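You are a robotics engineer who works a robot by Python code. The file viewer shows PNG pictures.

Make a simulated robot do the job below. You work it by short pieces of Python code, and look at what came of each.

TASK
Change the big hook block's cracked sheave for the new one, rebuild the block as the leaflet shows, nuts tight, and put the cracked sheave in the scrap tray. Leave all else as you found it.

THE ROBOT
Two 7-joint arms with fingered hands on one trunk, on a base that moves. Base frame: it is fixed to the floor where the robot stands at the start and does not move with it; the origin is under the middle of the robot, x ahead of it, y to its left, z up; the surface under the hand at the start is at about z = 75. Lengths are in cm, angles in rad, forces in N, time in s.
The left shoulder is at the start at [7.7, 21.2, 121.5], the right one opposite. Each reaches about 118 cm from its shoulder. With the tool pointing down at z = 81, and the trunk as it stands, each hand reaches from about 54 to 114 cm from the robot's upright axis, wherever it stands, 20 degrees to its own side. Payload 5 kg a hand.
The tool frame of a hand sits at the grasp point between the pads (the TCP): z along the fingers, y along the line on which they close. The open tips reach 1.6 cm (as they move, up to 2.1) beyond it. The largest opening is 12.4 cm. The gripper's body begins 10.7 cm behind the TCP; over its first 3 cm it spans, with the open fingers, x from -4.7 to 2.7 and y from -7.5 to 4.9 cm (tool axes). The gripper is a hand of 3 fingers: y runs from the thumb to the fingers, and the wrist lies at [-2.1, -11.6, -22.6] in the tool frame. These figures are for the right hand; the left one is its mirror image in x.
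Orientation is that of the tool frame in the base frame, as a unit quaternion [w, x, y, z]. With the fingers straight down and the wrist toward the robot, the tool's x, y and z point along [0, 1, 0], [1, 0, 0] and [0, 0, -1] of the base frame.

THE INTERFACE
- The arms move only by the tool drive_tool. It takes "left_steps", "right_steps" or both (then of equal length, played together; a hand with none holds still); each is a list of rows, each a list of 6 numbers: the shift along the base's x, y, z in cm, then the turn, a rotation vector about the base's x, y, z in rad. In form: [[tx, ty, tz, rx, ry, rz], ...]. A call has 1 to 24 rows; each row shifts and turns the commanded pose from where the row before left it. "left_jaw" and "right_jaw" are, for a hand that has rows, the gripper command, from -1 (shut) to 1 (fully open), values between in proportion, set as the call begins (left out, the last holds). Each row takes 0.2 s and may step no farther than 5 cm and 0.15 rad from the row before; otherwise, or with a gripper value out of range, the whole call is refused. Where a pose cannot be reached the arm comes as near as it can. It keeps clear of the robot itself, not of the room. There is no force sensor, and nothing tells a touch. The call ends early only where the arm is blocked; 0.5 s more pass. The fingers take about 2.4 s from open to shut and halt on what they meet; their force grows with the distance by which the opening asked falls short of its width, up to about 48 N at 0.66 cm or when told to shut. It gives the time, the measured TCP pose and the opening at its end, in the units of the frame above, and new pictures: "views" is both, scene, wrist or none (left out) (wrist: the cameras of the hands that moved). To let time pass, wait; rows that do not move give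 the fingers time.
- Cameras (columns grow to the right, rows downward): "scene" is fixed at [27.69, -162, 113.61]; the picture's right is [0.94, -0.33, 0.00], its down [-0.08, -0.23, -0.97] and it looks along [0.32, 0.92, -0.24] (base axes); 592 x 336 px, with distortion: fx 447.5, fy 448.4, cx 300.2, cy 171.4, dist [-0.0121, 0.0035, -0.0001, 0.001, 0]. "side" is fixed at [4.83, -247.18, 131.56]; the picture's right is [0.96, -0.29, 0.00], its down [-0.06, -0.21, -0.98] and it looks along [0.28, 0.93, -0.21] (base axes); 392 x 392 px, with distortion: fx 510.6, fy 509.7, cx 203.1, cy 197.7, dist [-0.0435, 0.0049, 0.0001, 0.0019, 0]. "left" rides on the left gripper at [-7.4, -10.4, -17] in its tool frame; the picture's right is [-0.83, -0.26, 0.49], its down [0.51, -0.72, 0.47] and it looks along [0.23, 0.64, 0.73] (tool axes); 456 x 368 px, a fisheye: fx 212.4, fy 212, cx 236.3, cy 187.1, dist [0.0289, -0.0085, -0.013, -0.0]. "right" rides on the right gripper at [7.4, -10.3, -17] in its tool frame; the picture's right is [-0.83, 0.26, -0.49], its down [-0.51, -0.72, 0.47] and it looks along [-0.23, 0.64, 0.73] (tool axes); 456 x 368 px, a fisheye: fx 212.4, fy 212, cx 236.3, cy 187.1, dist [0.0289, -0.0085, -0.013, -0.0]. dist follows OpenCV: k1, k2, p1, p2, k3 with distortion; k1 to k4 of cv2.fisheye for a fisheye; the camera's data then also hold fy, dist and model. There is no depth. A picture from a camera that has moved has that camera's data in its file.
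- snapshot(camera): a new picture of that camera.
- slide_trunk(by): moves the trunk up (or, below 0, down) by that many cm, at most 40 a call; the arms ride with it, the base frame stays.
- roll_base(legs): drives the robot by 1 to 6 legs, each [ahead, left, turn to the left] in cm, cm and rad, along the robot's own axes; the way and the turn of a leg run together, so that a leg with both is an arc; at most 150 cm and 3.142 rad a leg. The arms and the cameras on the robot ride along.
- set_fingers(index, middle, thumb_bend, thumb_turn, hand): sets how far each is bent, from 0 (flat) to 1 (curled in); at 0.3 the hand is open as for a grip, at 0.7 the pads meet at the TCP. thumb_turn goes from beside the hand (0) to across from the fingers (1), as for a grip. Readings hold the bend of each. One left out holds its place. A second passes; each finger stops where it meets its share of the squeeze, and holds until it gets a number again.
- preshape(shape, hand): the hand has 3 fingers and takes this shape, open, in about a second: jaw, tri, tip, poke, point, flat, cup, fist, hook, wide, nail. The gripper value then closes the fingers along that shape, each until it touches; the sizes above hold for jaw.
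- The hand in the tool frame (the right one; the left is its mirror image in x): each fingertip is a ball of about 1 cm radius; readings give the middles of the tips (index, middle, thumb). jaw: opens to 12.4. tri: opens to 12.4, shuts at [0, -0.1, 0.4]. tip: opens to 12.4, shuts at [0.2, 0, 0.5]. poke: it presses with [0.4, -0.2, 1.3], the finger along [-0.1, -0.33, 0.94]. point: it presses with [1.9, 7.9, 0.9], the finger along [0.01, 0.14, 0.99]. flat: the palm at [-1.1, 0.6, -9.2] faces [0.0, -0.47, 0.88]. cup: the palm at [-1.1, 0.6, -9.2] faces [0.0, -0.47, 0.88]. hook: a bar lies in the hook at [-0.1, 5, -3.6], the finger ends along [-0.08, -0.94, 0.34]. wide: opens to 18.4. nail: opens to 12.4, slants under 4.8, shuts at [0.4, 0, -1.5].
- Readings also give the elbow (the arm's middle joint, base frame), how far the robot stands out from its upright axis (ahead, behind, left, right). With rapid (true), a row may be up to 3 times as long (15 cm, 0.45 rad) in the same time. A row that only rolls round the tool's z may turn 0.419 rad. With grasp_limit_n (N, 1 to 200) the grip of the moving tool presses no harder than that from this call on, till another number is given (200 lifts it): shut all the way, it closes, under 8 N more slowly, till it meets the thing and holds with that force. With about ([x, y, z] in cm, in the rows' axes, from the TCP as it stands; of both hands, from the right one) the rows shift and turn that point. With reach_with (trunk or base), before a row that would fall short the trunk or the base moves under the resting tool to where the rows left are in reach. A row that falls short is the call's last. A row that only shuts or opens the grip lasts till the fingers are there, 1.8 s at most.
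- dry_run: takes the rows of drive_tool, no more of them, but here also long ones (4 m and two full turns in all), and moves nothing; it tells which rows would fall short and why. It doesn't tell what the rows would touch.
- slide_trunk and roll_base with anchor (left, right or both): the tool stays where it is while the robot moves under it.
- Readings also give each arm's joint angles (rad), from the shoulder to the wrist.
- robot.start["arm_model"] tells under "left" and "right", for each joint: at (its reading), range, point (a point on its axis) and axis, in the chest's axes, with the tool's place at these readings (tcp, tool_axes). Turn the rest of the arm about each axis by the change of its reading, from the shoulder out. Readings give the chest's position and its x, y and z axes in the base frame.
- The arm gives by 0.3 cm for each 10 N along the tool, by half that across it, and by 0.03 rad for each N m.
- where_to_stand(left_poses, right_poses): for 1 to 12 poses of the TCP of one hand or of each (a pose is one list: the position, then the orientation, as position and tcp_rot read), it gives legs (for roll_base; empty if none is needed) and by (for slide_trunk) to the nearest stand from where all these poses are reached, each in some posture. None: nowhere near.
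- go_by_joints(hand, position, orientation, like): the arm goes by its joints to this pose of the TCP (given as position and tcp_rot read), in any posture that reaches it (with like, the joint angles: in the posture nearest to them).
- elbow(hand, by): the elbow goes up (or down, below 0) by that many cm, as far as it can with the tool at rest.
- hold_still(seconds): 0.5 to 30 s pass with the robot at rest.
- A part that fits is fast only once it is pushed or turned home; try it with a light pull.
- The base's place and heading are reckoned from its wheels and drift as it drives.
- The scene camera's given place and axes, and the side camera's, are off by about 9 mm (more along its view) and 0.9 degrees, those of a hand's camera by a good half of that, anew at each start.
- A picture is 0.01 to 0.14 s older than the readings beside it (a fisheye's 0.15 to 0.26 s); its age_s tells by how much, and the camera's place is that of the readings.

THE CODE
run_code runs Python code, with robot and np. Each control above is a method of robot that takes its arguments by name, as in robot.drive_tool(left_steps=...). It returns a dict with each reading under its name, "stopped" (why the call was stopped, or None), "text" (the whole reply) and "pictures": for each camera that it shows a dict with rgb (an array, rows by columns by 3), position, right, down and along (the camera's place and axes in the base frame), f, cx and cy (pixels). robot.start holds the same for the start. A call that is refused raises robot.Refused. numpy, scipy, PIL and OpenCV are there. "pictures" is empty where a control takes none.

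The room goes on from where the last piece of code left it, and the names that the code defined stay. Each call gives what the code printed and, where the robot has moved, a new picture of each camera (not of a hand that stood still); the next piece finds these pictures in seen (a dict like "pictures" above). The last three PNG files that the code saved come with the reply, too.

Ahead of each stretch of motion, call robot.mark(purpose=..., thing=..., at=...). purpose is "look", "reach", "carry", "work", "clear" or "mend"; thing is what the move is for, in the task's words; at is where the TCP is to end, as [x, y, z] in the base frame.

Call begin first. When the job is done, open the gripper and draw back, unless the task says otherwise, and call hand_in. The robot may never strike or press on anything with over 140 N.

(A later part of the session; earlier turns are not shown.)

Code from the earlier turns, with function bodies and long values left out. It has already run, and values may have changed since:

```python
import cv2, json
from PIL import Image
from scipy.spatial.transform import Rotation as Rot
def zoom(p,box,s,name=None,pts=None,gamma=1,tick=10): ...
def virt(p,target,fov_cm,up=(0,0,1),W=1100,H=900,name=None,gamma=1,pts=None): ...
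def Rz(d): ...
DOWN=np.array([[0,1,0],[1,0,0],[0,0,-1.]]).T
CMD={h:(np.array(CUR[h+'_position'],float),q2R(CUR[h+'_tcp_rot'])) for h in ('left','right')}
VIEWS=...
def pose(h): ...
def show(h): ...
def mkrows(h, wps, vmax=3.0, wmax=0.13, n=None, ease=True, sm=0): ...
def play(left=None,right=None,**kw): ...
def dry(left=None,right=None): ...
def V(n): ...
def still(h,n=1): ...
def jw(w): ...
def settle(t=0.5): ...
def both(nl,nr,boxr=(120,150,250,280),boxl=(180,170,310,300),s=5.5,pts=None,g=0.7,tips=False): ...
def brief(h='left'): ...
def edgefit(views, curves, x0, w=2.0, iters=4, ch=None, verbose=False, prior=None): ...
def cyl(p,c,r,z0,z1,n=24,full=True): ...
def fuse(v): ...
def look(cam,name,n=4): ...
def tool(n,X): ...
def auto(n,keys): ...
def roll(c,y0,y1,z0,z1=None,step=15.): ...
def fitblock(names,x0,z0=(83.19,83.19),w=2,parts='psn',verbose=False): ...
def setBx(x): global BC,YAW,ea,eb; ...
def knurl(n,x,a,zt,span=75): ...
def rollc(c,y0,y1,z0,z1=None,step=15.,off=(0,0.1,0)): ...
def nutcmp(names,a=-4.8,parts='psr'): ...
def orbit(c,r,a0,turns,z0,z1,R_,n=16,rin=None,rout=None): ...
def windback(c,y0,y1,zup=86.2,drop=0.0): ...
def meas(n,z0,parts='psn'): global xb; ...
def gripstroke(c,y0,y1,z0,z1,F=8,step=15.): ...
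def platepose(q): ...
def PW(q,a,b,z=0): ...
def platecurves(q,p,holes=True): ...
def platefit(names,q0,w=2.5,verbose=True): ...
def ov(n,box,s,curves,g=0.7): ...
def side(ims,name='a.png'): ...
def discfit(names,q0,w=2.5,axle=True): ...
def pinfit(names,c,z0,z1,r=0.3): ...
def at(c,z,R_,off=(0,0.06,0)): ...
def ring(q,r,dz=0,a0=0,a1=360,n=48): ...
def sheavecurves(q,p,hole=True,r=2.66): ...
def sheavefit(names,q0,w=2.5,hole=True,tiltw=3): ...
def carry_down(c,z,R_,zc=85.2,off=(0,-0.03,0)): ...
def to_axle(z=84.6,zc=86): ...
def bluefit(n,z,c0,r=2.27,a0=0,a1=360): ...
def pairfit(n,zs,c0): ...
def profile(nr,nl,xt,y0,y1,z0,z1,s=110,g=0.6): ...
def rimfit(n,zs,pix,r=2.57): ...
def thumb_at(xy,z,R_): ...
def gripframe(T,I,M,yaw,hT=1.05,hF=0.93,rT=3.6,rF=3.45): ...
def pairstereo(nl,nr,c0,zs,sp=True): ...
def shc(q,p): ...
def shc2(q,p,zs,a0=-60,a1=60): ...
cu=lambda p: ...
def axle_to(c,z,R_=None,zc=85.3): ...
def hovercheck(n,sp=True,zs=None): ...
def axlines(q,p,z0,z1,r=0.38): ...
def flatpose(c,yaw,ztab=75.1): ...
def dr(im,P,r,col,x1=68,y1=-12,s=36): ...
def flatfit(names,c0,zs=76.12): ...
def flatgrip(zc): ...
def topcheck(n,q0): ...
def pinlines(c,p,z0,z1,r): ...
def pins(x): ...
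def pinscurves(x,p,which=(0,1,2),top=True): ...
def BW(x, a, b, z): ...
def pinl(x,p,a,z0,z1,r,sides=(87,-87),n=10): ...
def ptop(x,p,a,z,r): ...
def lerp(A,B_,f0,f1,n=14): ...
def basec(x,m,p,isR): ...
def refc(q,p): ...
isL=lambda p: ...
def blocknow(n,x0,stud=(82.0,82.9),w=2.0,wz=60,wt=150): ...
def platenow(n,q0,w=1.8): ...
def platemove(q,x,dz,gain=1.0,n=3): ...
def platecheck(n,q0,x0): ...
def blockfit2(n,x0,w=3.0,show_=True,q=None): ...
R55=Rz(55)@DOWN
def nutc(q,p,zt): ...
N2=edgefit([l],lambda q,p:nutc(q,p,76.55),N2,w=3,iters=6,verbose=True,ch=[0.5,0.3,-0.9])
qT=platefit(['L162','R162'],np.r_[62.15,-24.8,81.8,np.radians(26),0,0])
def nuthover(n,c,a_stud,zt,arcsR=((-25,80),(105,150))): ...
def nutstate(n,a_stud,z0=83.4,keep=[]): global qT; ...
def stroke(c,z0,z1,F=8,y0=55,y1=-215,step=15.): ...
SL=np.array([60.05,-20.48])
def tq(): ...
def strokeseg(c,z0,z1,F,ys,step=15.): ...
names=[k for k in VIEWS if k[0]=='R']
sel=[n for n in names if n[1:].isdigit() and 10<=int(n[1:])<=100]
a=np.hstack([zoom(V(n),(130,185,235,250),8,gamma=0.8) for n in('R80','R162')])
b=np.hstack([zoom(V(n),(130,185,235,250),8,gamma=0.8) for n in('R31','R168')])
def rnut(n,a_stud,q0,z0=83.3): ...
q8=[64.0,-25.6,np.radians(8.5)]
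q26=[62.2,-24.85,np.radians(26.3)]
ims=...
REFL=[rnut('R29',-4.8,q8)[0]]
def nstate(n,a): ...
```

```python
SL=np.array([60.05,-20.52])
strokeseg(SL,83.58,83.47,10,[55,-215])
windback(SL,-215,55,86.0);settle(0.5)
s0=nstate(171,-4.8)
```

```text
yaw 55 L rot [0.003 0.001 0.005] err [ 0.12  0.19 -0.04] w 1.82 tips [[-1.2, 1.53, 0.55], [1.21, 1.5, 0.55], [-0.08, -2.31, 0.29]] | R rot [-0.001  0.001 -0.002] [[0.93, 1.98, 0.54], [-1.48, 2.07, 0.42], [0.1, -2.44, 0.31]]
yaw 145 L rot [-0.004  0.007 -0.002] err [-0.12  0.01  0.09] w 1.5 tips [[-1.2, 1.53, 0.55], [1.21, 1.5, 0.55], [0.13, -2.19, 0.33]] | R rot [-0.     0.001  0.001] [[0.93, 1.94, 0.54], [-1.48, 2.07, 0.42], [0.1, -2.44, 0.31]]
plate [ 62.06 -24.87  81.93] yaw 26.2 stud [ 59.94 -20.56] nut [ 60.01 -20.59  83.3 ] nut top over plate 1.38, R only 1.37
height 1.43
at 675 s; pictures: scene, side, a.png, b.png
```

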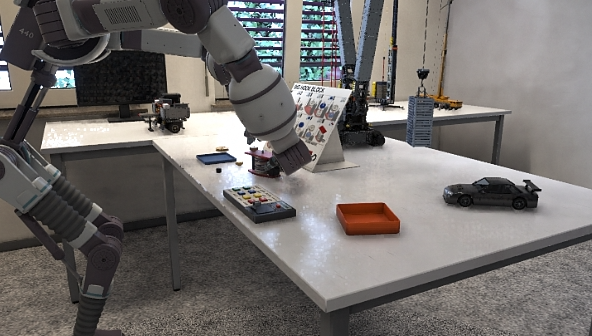

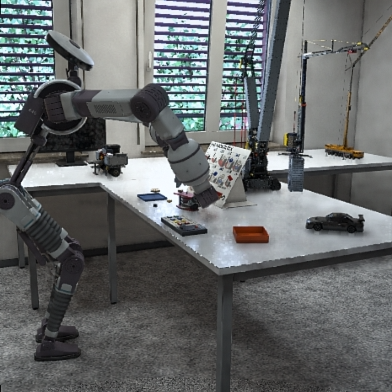

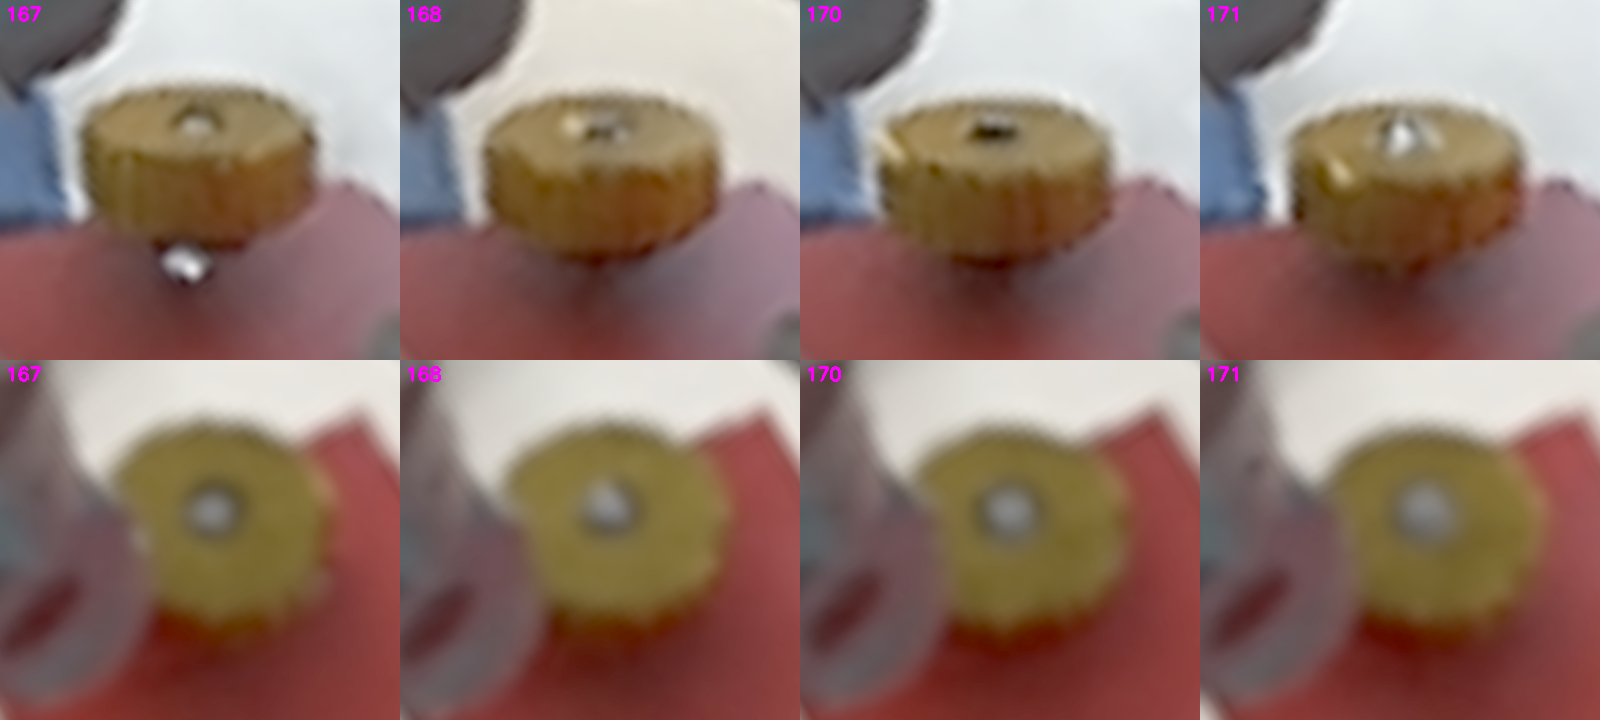

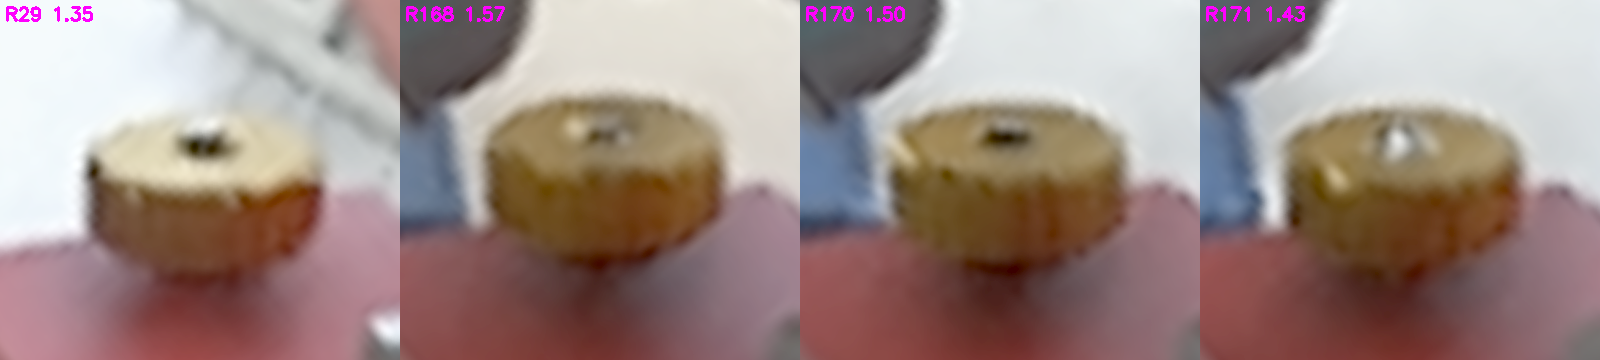

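```python
def blockyaw():
    look('right','Rt',n=2);r=V('Rt')
    q=edgefit([r],lambda q,p:platecurves(np.r_[q[:2],qT[2],q[2],0,0],p,False),np.r_[qT[:2],qT[3]],w=4,iters=7);return q[:2].round(2),round(np.degrees(q[2]),1)
def tightstroke(c,z0,z1,F,y0=55,y1=-215,d=45,lim=2.0,grip=True):
    R_=Rz(y0)@DOWN;off=(0,-0.03,0)
    if grip:
        play(left=mkrows('left',[(np.r_[c,z0]-R_@np.array(off),R_)],n=4))
        play(left=still('left',2),left_jaw=-1,grasp_limit_n=F);tq()
    b0=blockyaw();print(b0);y=y0
    while y>y1+1:
        yn=max(y-d,y1)
        play(left=rollc(c,y,yn,z1,z1,step=12,off=off));tq();b=blockyaw();print('   block',b);y=yn
        e=Rot.from_matrix(pose('left')[1]@CMD['left'][1].T).as_rotvec()
        if abs(b[1]-b0[1])>lim or e[2]>0.014: print('stop');break
    return y
ycur=tightstroke(SL,83.55,83.47,20)
both('L172','R172',boxr=(110,180,250,290),boxl=(190,190,300,300),s=7,g=0.8)
```

```text
yaw 55 L rot [ 0.002 -0.001  0.002] err [-0.09 -0.17  0.35] w 1.68 tips [[-1.34, 1.67, 0.45], [1.15, 1.56, 0.47], [-0.06, -1.78, 0.29]] | R rot [ 0.002 -0.001  0.001] [[0.66, 1.92, 0.51], [-1.6, 1.91, 0.46], [0.01, -2.39, 0.45]]
(array([ 62.03, -24.87]), np.float64(26.1))
yaw 10 L rot [ 0.001 -0.008  0.002] err [ 0.01 -0.01  0.68] w 1.28 tips [[-1.01, 1.02, 0.26], [1.31, 1.38, 0.38], [-0.14, -1.09, 0.08]] | R rot [ 0.002 -0.001  0.001] [[0.61, 1.82, 0.57], [-1.6, 1.91, 0.46], [-0.13, -2.4, 0.2]]
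   block (array([ 61.98, -25.1 ]), np.float64(26.9))
yaw -35 L rot [-0.002 -0.001  0.003] err [-0.11 -0.11  0.74] w 1.29 tips [[-1.01, 1.02, 0.26], [1.31, 1.38, 0.38], [-0.14, -1.09, 0.08]] | R rot [-0.002  0.     0.001] [[0.61, 1.82, 0.57], [-1.61, 2.1, 0.5], [-0.13, -2.4, 0.2]]
   block (array([ 61.93, -25.13]), np.float64(27.3))
yaw -80 L rot [-0.002 -0.002  0.004] err [ 0.08 -0.03  0.78] w 1.29 tips [[-1.12, 1.09, 0.23], [1.28, 1.21, 0.38], [-0.46, -1.19, 0.08]] | R rot [-0.002  0.     0.001] [[0.61, 1.82, 0.57], [-1.61, 2.1, 0.5], [-0.13, -2.4, 0.2]]
   block (array([ 61.88, -25.08]), np.float64(27.5))
yaw -125 L rot [-0.01   0.001  0.006] err [-0.05 -0.11  0.84] w 1.22 tips [[-1.12, 1.09, 0.23], [1.26, 0.71, 0.0], [-0.2, -1.13, 0.13]] | R rot [-0.    -0.001  0.001] [[0.61, 1.82, 0.57], [-1.61, 2.1, 0.5], [-0.13, -2.4, 0.2]]
   block (array([ 61.8 , -24.93]), np.float64(27.7))
yaw -170 L rot [-0.004 -0.002  0.005] err [-0.01  0.07  0.67] w 1.18 tips [[-1.17, 1.2, 0.42], [1.26, 0.71, 0.0], [-0.23, -0.89, 0.03]] | R rot [-0.002 -0.001  0.003] [[0.61, 1.82, 0.57], [-1.61, 2.1, 0.5], [-0.13, -2.4, 0.2]]
   block (array([ 61.82, -25.2 ]), np.float64(28.1))
yaw 145 L rot [-0.001  0.002  0.008] err [0.14 0.04 0.63] w 1.17 tips [[-1.11, 0.95, 0.31], [1.26, 0.42, -0.11], [-0.74, -0.72, 0.02]] | R rot [-0.002  0.001  0.006] [[0.61, 1.82, 0.57], [-1.61, 2.1, 0.5], [-0.13, -2.4, 0.2]]
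   block (array([ 61.72, -25.14]), np.float64(29.7))
stop
at 686 s; pictures: scene, left, side, a.png
```

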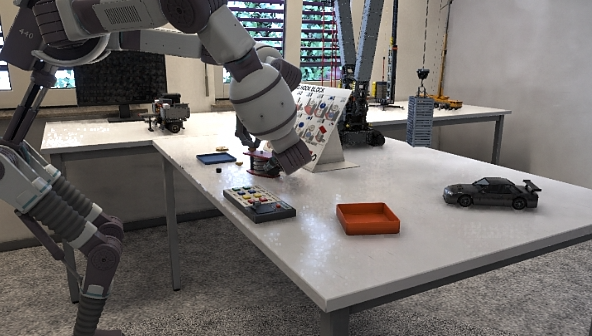

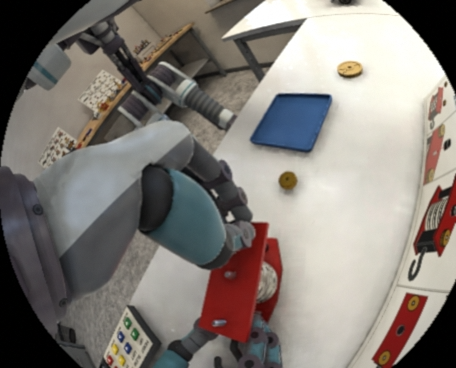

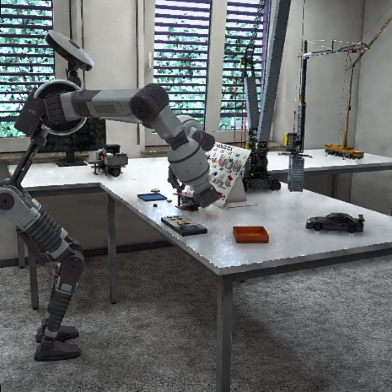

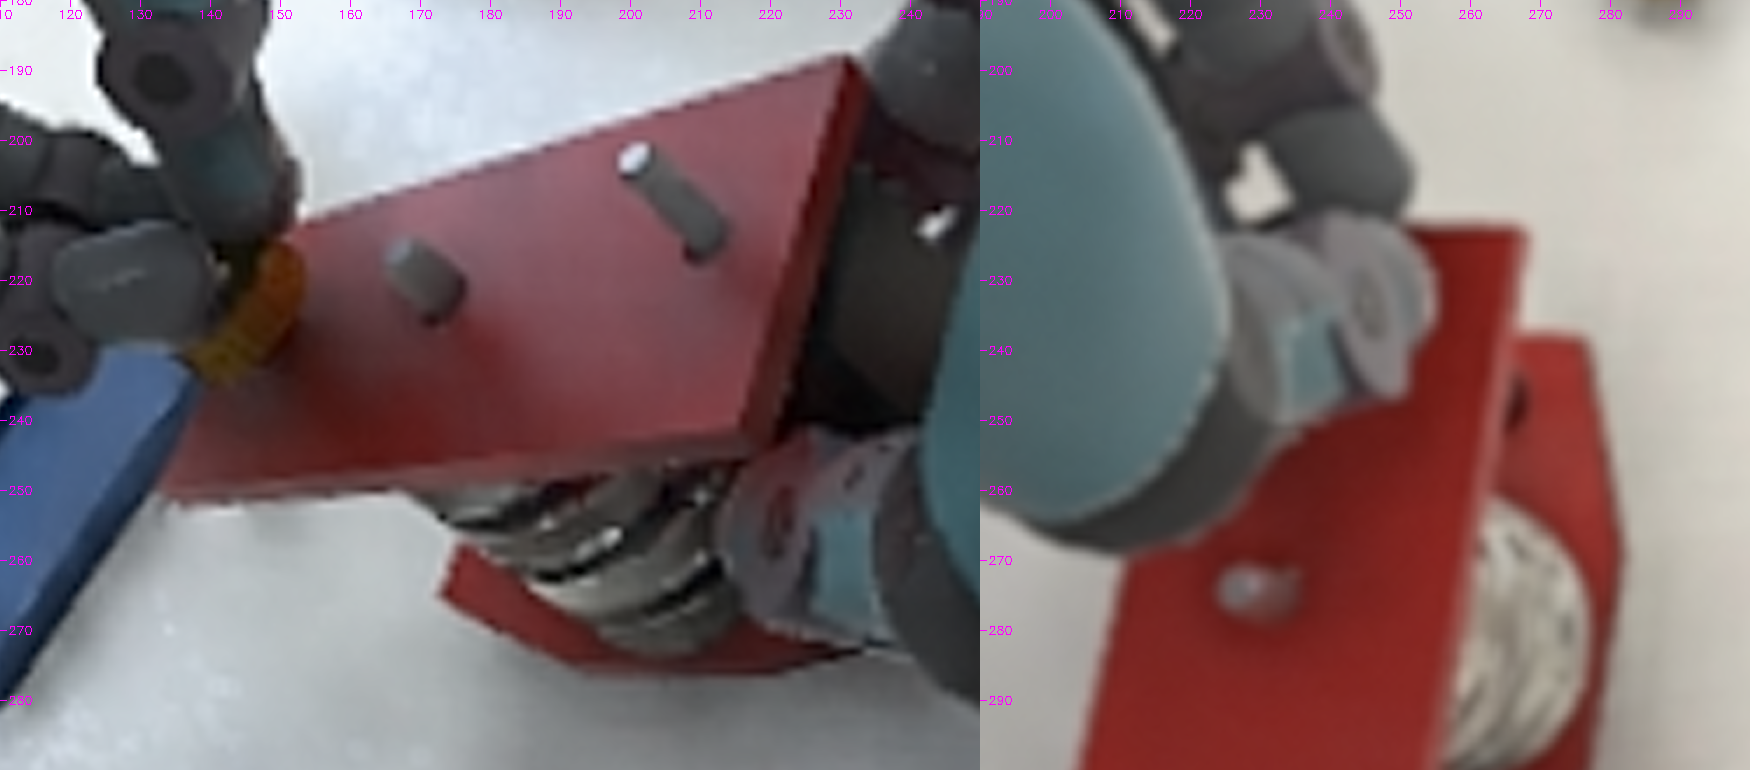

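```python
robot.mark(purpose='mend',thing='nut',at=[59.6,-20.9,86.0])
p,R_=CMD['left']
play(left=[(p+[0,0,0.5],R_),(p+[0,0,0.9],R_)]+mkrows('left',[(np.r_[59.7,-20.8,86.0],None)],n=3)[1:],left_jaw=jw(3.4))
play(left=roll(np.array([59.7,-20.8]),-215,55,86.0,step=22));settle(0.5)
qT[:2]=[61.8,-25.1];qT[3]=np.radians(28.5)
s0=nstate(173,-4.8);show('right')
```

```text
plate [ 61.87 -24.9   81.86] yaw 28.4 stud [ 59.58 -20.68] nut [ 59.62 -20.79  83.25] nut top over plate 1.39, R only 1.37
height 1.40
right t 691.6 pos [ 64.56 -29.26  78.52] err [ 0.1  -0.01 -0.13] rot err [-0.004  0.002 -0.003] w 2.05 tips [[1.08, 1.89, 0.51], [-1.69, 2.16, 0.42], [0.14, -2.35, 0.41]] bend [0.64, 0.62, 0.61, 1.0] elbow [39.41, -56.9, 124.33] q [-0.869, 2.272, 0.337, 1.487, 0.709, 0.967, 1.819]
at 692 s; pictures: scene, left, side, a.png, b.png
```

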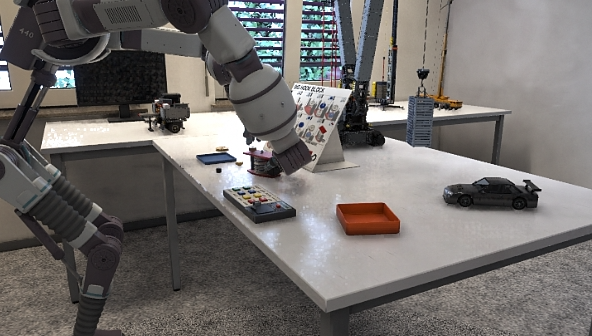

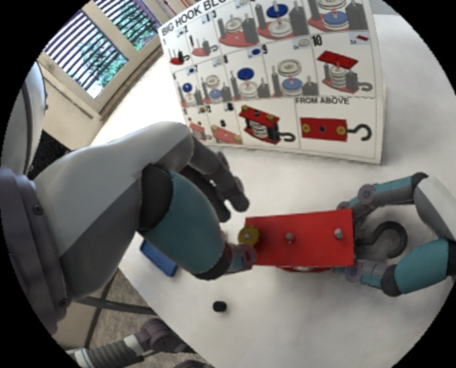

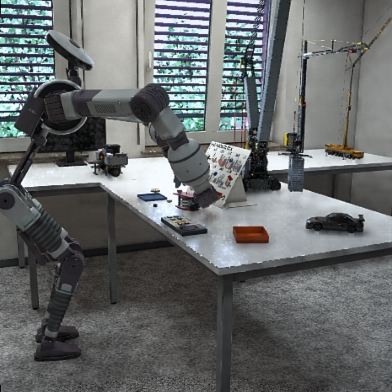

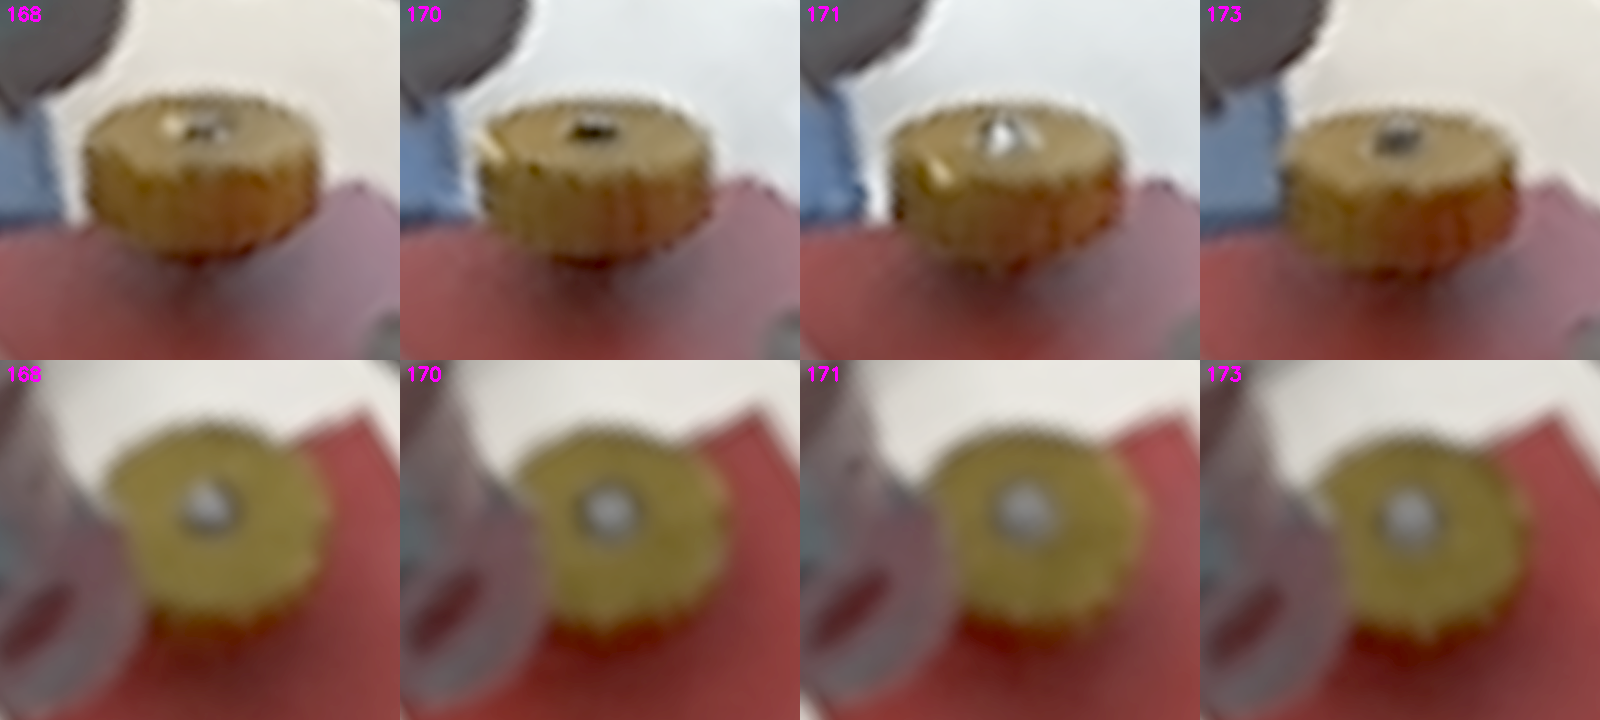

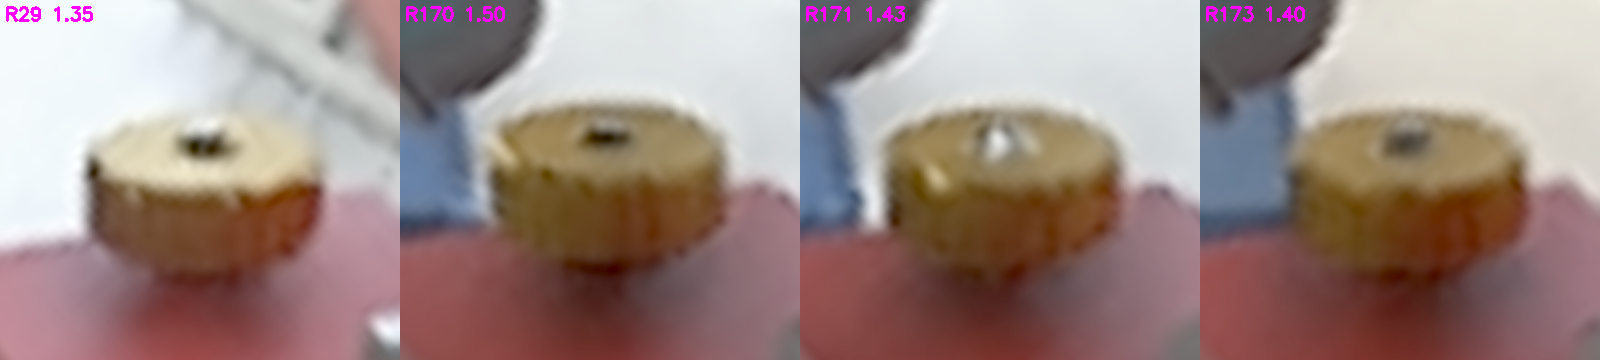

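```python
def lowgrip(c,y0,F,z=83.44,zp=83.17):
    R_=Rz(y0)@DOWN;off=np.array([0,-0.03,0]);t=lambda zz:(np.r_[c,zz]-R_@off,R_)
    play(left=mkrows('left',[t(z)],n=4))
    play(left=still('left',2),left_jaw=-1,grasp_limit_n=8);tq()
    play(left=[t(0.5*(z+zp)),t(zp),t(zp)]);tq()
    play(left=still('left',2),left_jaw=-1,grasp_limit_n=F);tq()
    return pose('left')[0][2]<83.65
SL=np.array([59.66,-20.72])
robot.mark(purpose='work',thing='nut',at=[59.7,-20.7,83.3])
ok=lowgrip(SL,55,20)
def turnto(c,y0,y1,z,d=30,lim=2.0):
    b0=blockyaw();print(b0);y=y0
    while y>y1+1:
        yn=max(y-d,y1)
        play(left=rollc(c,y,yn,z,z,step=12,off=(0,-0.03,0)));tq();b=blockyaw();print('   block',b);y=yn
        p,Rr=pose('left');e=Rot.from_matrix(Rr@CMD['left'][1].T).as_rotvec()
        if abs(b[1]-b0[1])>lim or e[2]>0.014 or p[2]>83.75: print('stop');break
    return y
if ok: ycur=turnto(SL,55,-65,83.17)
both('L174','R174',boxr=(110,180,250,290),boxl=(190,190,300,300),s=7,g=0.8)
```

```text
yaw 55 L rot [ 0.001  0.004 -0.003] err [-0.07 -0.03  0.1 ] w 1.66 tips [[-1.21, 1.76, 0.48], [1.28, 1.86, 0.49], [0.07, -2.01, 0.42]] | R rot [-0.001  0.002  0.001] [[1.08, 1.89, 0.51], [-1.69, 2.16, 0.42], [0.14, -2.35, 0.41]]
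yaw 55 L rot [ 0.001  0.002 -0.003] err [-0.04 -0.02  0.14] w 1.87 tips [[-1.15, 1.7, 0.36], [1.34, 1.74, 0.49], [-0.02, -1.91, 0.32]] | R rot [-0.002  0.003 -0.001] [[1.02, 1.95, 0.44], [-1.69, 2.16, 0.42], [0.14, -2.35, 0.41]]
yaw 55 L rot [ 0.001  0.002 -0.003] err [-0.08 -0.03  0.12] w 1.7 tips [[-1.32, 1.72, 0.32], [1.22, 1.76, 0.5], [0.01, -1.75, 0.35]] | R rot [ 0.001 -0.002  0.001] [[0.85, 1.9, 0.52], [-1.69, 2.16, 0.42], [0.02, -2.45, 0.34]]
(array([ 61.84, -24.73]), np.float64(28.7))
yaw 25 L rot [0.006 0.001 0.003] err [-0.01  0.05  0.25] w 1.57 tips [[-1.16, 1.75, 0.48], [1.43, 1.64, 0.48], [-0.54, -1.73, 0.28]] | R rot [ 0.001 -0.001 -0.002] [[0.77, 1.85, 0.47], [-1.68, 2.1, 0.37], [0.02, -2.45, 0.34]]
   block (array([ 61.89, -25.16]), np.float64(27.7))
yaw -5 L rot [ 0.004 -0.004  0.009] err [0.09 0.05 0.2 ] w 1.62 tips [[-1.18, 1.67, 0.46], [1.29, 1.66, 0.51], [-0.31, -1.87, 0.29]] | R rot [-0.002  0.001 -0.004] [[0.77, 1.85, 0.47], [-1.56, 2.01, 0.4], [0.08, -2.49, 0.4]]
   block (array([ 61.9 , -25.16]), np.float64(26.9))
yaw -35 L rot [ 0.001 -0.006 -0.002] err [0.17 0.26 0.15] w 1.14 tips [[-1.21, 1.37, 0.37], [1.19, 0.94, 0.23], [0.77, -0.69, -0.12]] | R rot [0.004 0.    0.012] [[0.91, 1.93, 0.51], [-1.63, 2.24, 0.52], [-0.17, -2.39, 0.34]]
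   block (array([ 61.43, -24.72]), np.float64(30.4))
yaw -65 L rot [-0.004 -0.009  0.003] err [0.37 0.03 0.28] w 0.85 tips [[-1.21, 1.37, 0.37], [1.29, 0.98, 0.26], [0.24, -0.15, -0.03]] | R rot [ 0.003 -0.001  0.016] [[0.91, 1.93, 0.51], [-1.53, 2.22, 0.52], [-0.08, -2.44, 0.34]]
   block (array([ 61.9 , -24.74]), np.float64(26.2))
stop
at 701 s; pictures: scene, left, side, a.png
```

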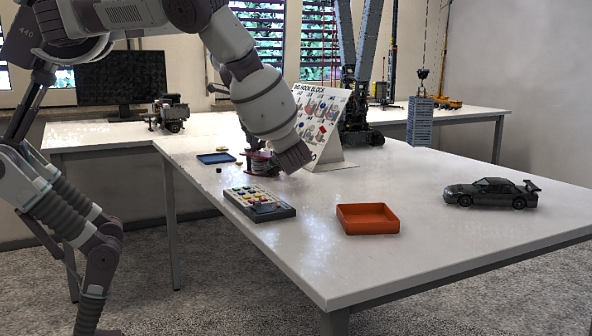

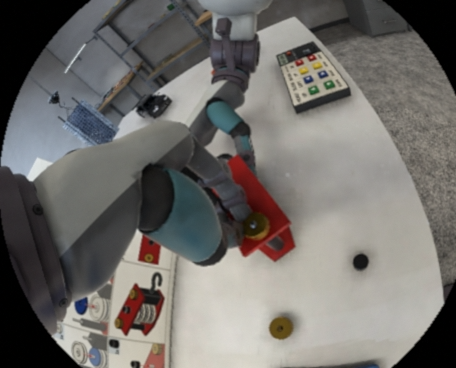

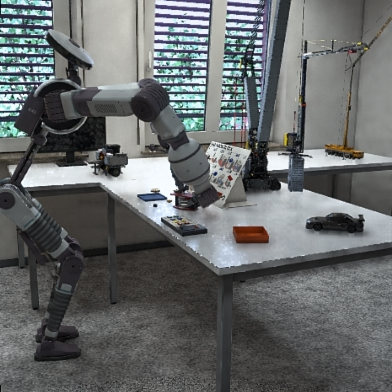

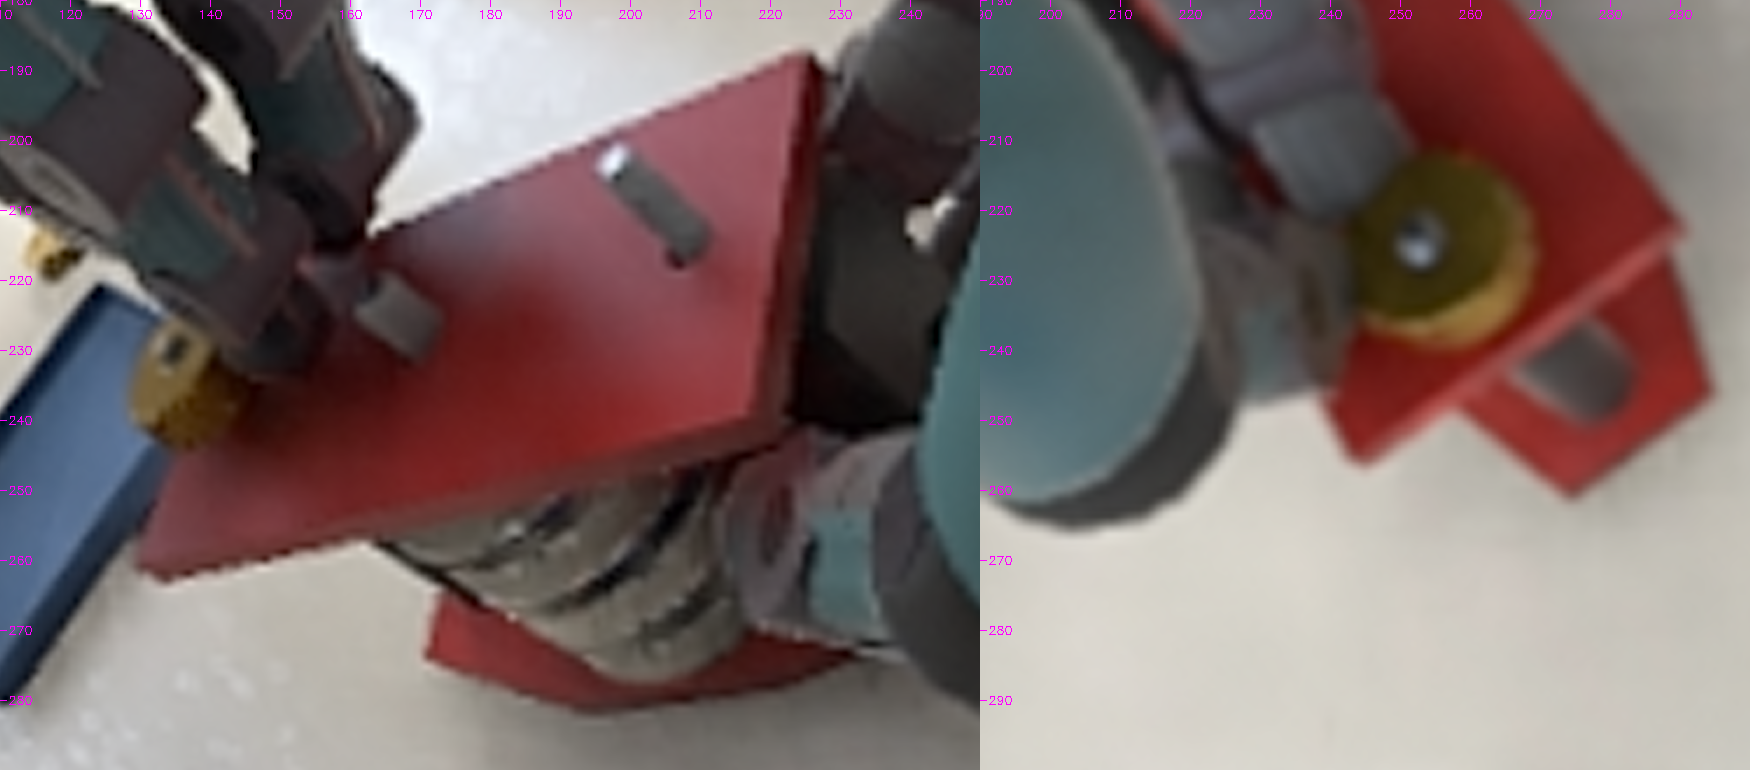

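```python
robot.mark(purpose='clear',thing='nut',at=[59.7,-20.0,86.0])
p,R_=CMD['left']
play(left=[(p+[0,0,0.3],R_),(p+[0,0,0.5],R_),(p+[0,0,1.3],R_),(p+[0,0.2,2.4],R_),(p+[0,0.5,3.0],R_)],left_jaw=jw(3.4),grasp_limit_n=8)
robot.mark(purpose='reach',thing='second nut',at=[56.9,-11.1,76.7])
rows=mkrows('left',[(np.r_[58.3,-16.5,86.3],Rz(-10)@DOWN),(np.r_[N2+[0.2,-1.2],84],Rz(45)@DOWN),(np.r_[N2,79.6],R55)],vmax=2.2,wmax=0.14,sm=1)
play(left=rows);settle(0.5);brief();show('right')
look('left','L175');look('right','R175')
side([zoom(V('L175'),(190,150,456,368),3.8,gamma=0.8),zoom(V('R175'),(110,170,250,290),6.5,gamma=0.8)],'a.png')
```

```text
left t 706.9 cmd [ 56.89 -11.1   79.6 ] err [-0.21  0.01  0.14] rot [-0.001  0.004  0.002] w 3.44 tips [[-1.37, 2.68, 0.49], [1.15, 2.55, 0.5], [-0.03, -2.73, 0.26]]
right t 706.9 pos [ 64.63 -29.2   78.63] err [ 0.17  0.05 -0.02] rot err [ 0.    -0.004  0.   ] w 2.2 tips [[0.8, 1.92, 0.46], [-1.64, 2.13, 0.38], [0.08, -2.46, 0.46]] bend [0.64, 0.63, 0.61, 1.0] elbow [39.71, -56.89, 124.3] q [-0.867, 2.272, 0.333, 1.489, 0.716, 0.972, 1.81]
at 707 s; pictures: scene, left, side, a.png
```

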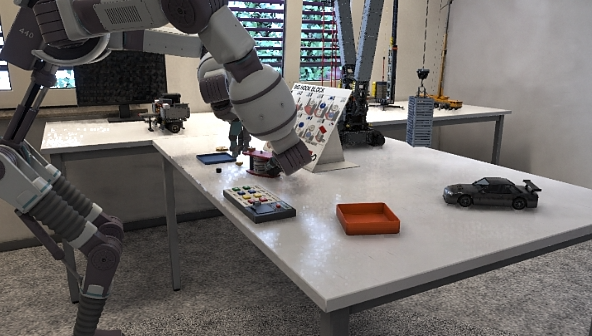

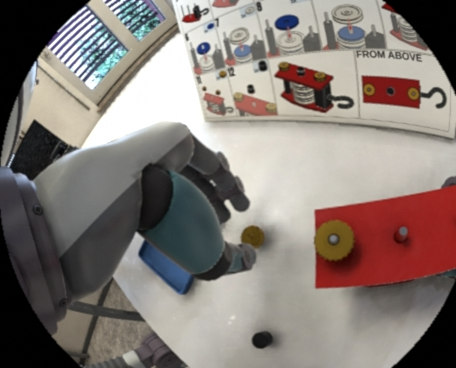

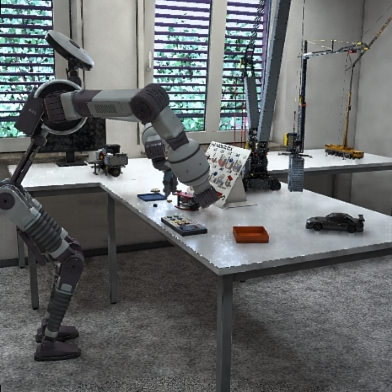

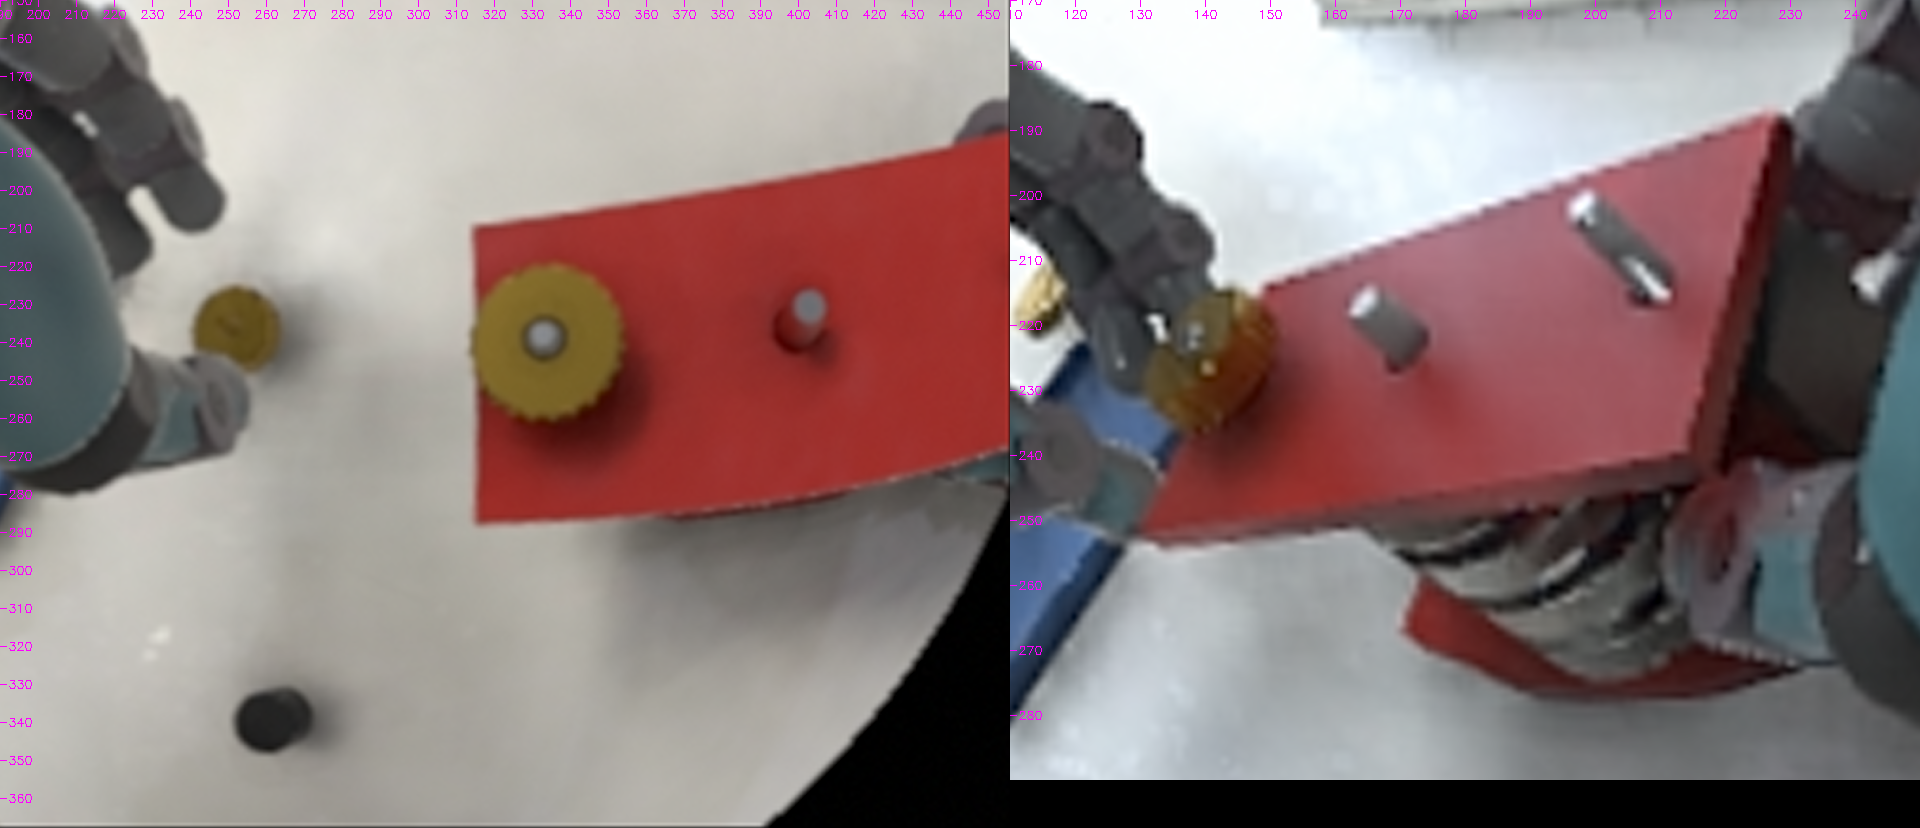

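```python
l,r=V('L175'),V('R175')
qT=platefit(['L175','R175'],np.r_[61.5,-25.05,81.85,np.radians(32),0,0],w=4)
qT[4:]=0
im,h,_=rnut('R175',-4.8,np.r_[qT[:2],qT[3]]);REFL.append(im);Image.fromarray(np.hstack([REFL[0]]+REFL[-3:])).save('b.png');print(h)
N2=edgefit([l],lambda q,p:nutc(q,p,76.55),N2,w=3,iters=6,verbose=True,ch=[0.5,0.3,-0.9]);print(N2,tool('L175',np.r_[N2,76.55]))
SR=PW(qT,4.8,0)[:2];print(SR)
side([ov('L175',(210,180,456,368),4,nutc(N2,l,76.55)+platecurves(qT,l),0.8),ov('R175',(125,175,245,285),6,platecurves(qT,r),0.8)],'a.png')
for yaw in(55,35,0,-90,-180,-215):
    R_=Rz(yaw)@DOWN;t=np.r_[SR,83.5];lc=t+R_@np.array([-7.4,-10.4,-17]);print(yaw,lc.round(1),'to right cam %.1f'%np.linalg.norm(lc-r['position']))
```

```text
med res 0.26 n 188
plate [ 61.66 -24.86  81.84] yaw 30.78 tilt [-0.1 -0.7] holes [array([ 59.2 , -20.74,  81.83]), array([ 61.61, -24.77,  81.84]), array([ 64.11, -28.98,  81.85])]
1.3926135484939692
med res 0.17 n 25
[ 56.83775641 -11.11908301] [-0.1   0.11  3.17]
[ 64.112778   -28.98388602]
55 [ 64.2 -41.7 100.5] to right cam 9.5
35 [ 59.8 -41.  100.5] to right cam 9.1
0 [ 53.7 -36.4 100.5] to right cam 13.5
-90 [ 56.7 -18.6 100.5] to right cam 27.3
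-180 [ 74.5 -21.6 100.5] to right cam 27.9
-215 [ 76.9 -28.9 100.5] to right cam 23.9
at 707 s; pictures: b.png, a.png
```

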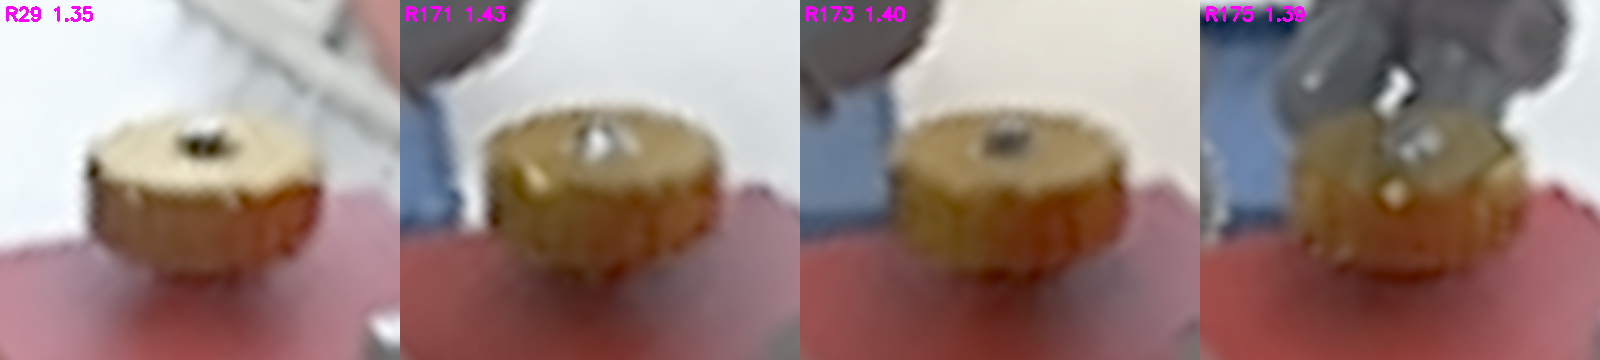

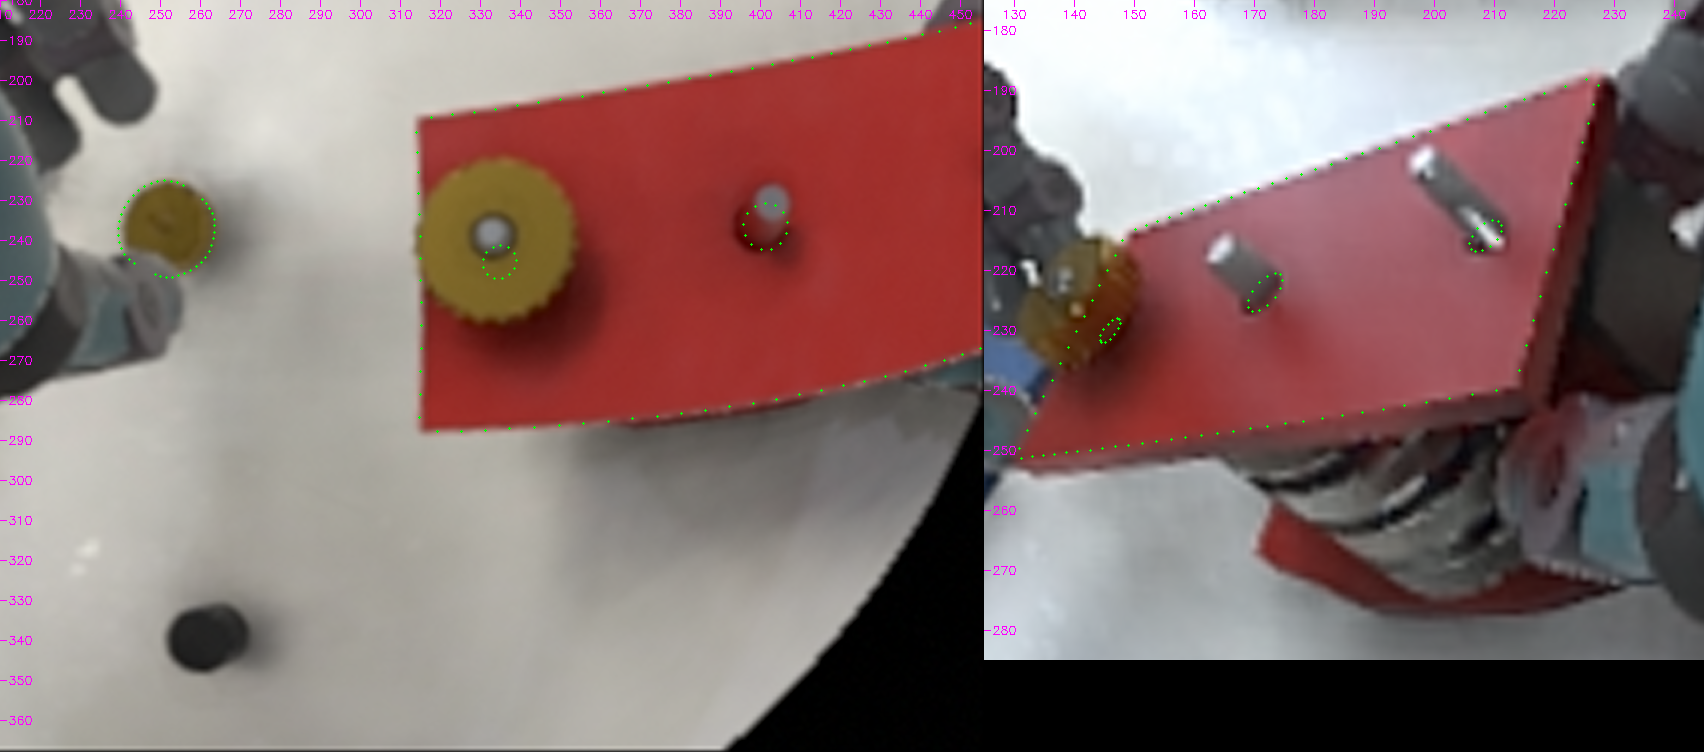

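```python
c=np.array([56.9,-11.2])
play(left=mkrows('left',[(np.r_[c,76.68],R55)],n=5),left_jaw=jw(3.6),grasp_limit_n=6);brief()
play(left=still('left',3),left_jaw=-1,grasp_limit_n=6);brief()
robot.mark(purpose='carry',thing='second nut',at=[64.1,-29.0,85.3])
t=np.r_[SR+[0.2,0.0],85.3]
rows=[(np.r_[c,77.1],R55)];CMD0=CMD['left'];CMD['left']=rows[-1]
rows+=mkrows('left',[(np.r_[c,82.5],R55),(np.r_[c+[0.8,-2],86.2],R55),(t+[-0.8,2.0,0.9],R55),(t,R55)],vmax=2.4,sm=1);CMD['left']=CMD0
dry(left=rows)
play(left=rows);settle(0.6);brief();show('right')
both('L176','R176',boxr=(150,150,240,240),boxl=(200,190,280,270),s=10,g=0.8)
```

```text
left t 708.1 cmd [ 56.9  -11.2   76.68] err [-0.08 -0.01  0.  ] rot [-0.001  0.004  0.002] w 3.58 tips [[-1.35, 2.8, 0.55], [1.17, 2.78, 0.49], [0.01, -2.93, 0.41]]
left t 709.7 cmd [ 56.9  -11.2   76.68] err [-0.09  0.    0.01] rot [-0.     0.006  0.002] w 1.91 tips [[-1.33, 1.6, 0.5], [1.21, 1.75, 0.5], [0.01, -2.07, 0.31]]
every row is in reach
left fingertips at the last pose, as now bent (base frame): [[66.2, -28.4, 84.8], [64.3, -26.8, 84.8], [63.0, -30.7, 85.0]]
left t 713.6 cmd [ 64.31 -28.98  85.3 ] err [-0.21 -0.07 -0.02] rot [-0.003 -0.001  0.002] w 1.61 tips [[-1.14, 1.66, 0.52], [1.36, 1.72, 0.47], [-0.04, -2.09, 0.44]]
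right t 713.6 pos [ 64.64 -29.19  78.59] err [ 0.18  0.06 -0.06] rot err [-0.001  0.001 -0.002] w 2.19 tips [[1.01, 1.86, 0.53], [-1.64, 2.13, 0.38], [0.13, -2.39, 0.41]] bend [0.64, 0.63, 0.61, 1.0] elbow [39.31, -56.81, 124.32] q [-0.869, 2.276, 0.333, 1.487, 0.716, 0.97, 1.812]
at 714 s; pictures: scene, left, side, a.png
```

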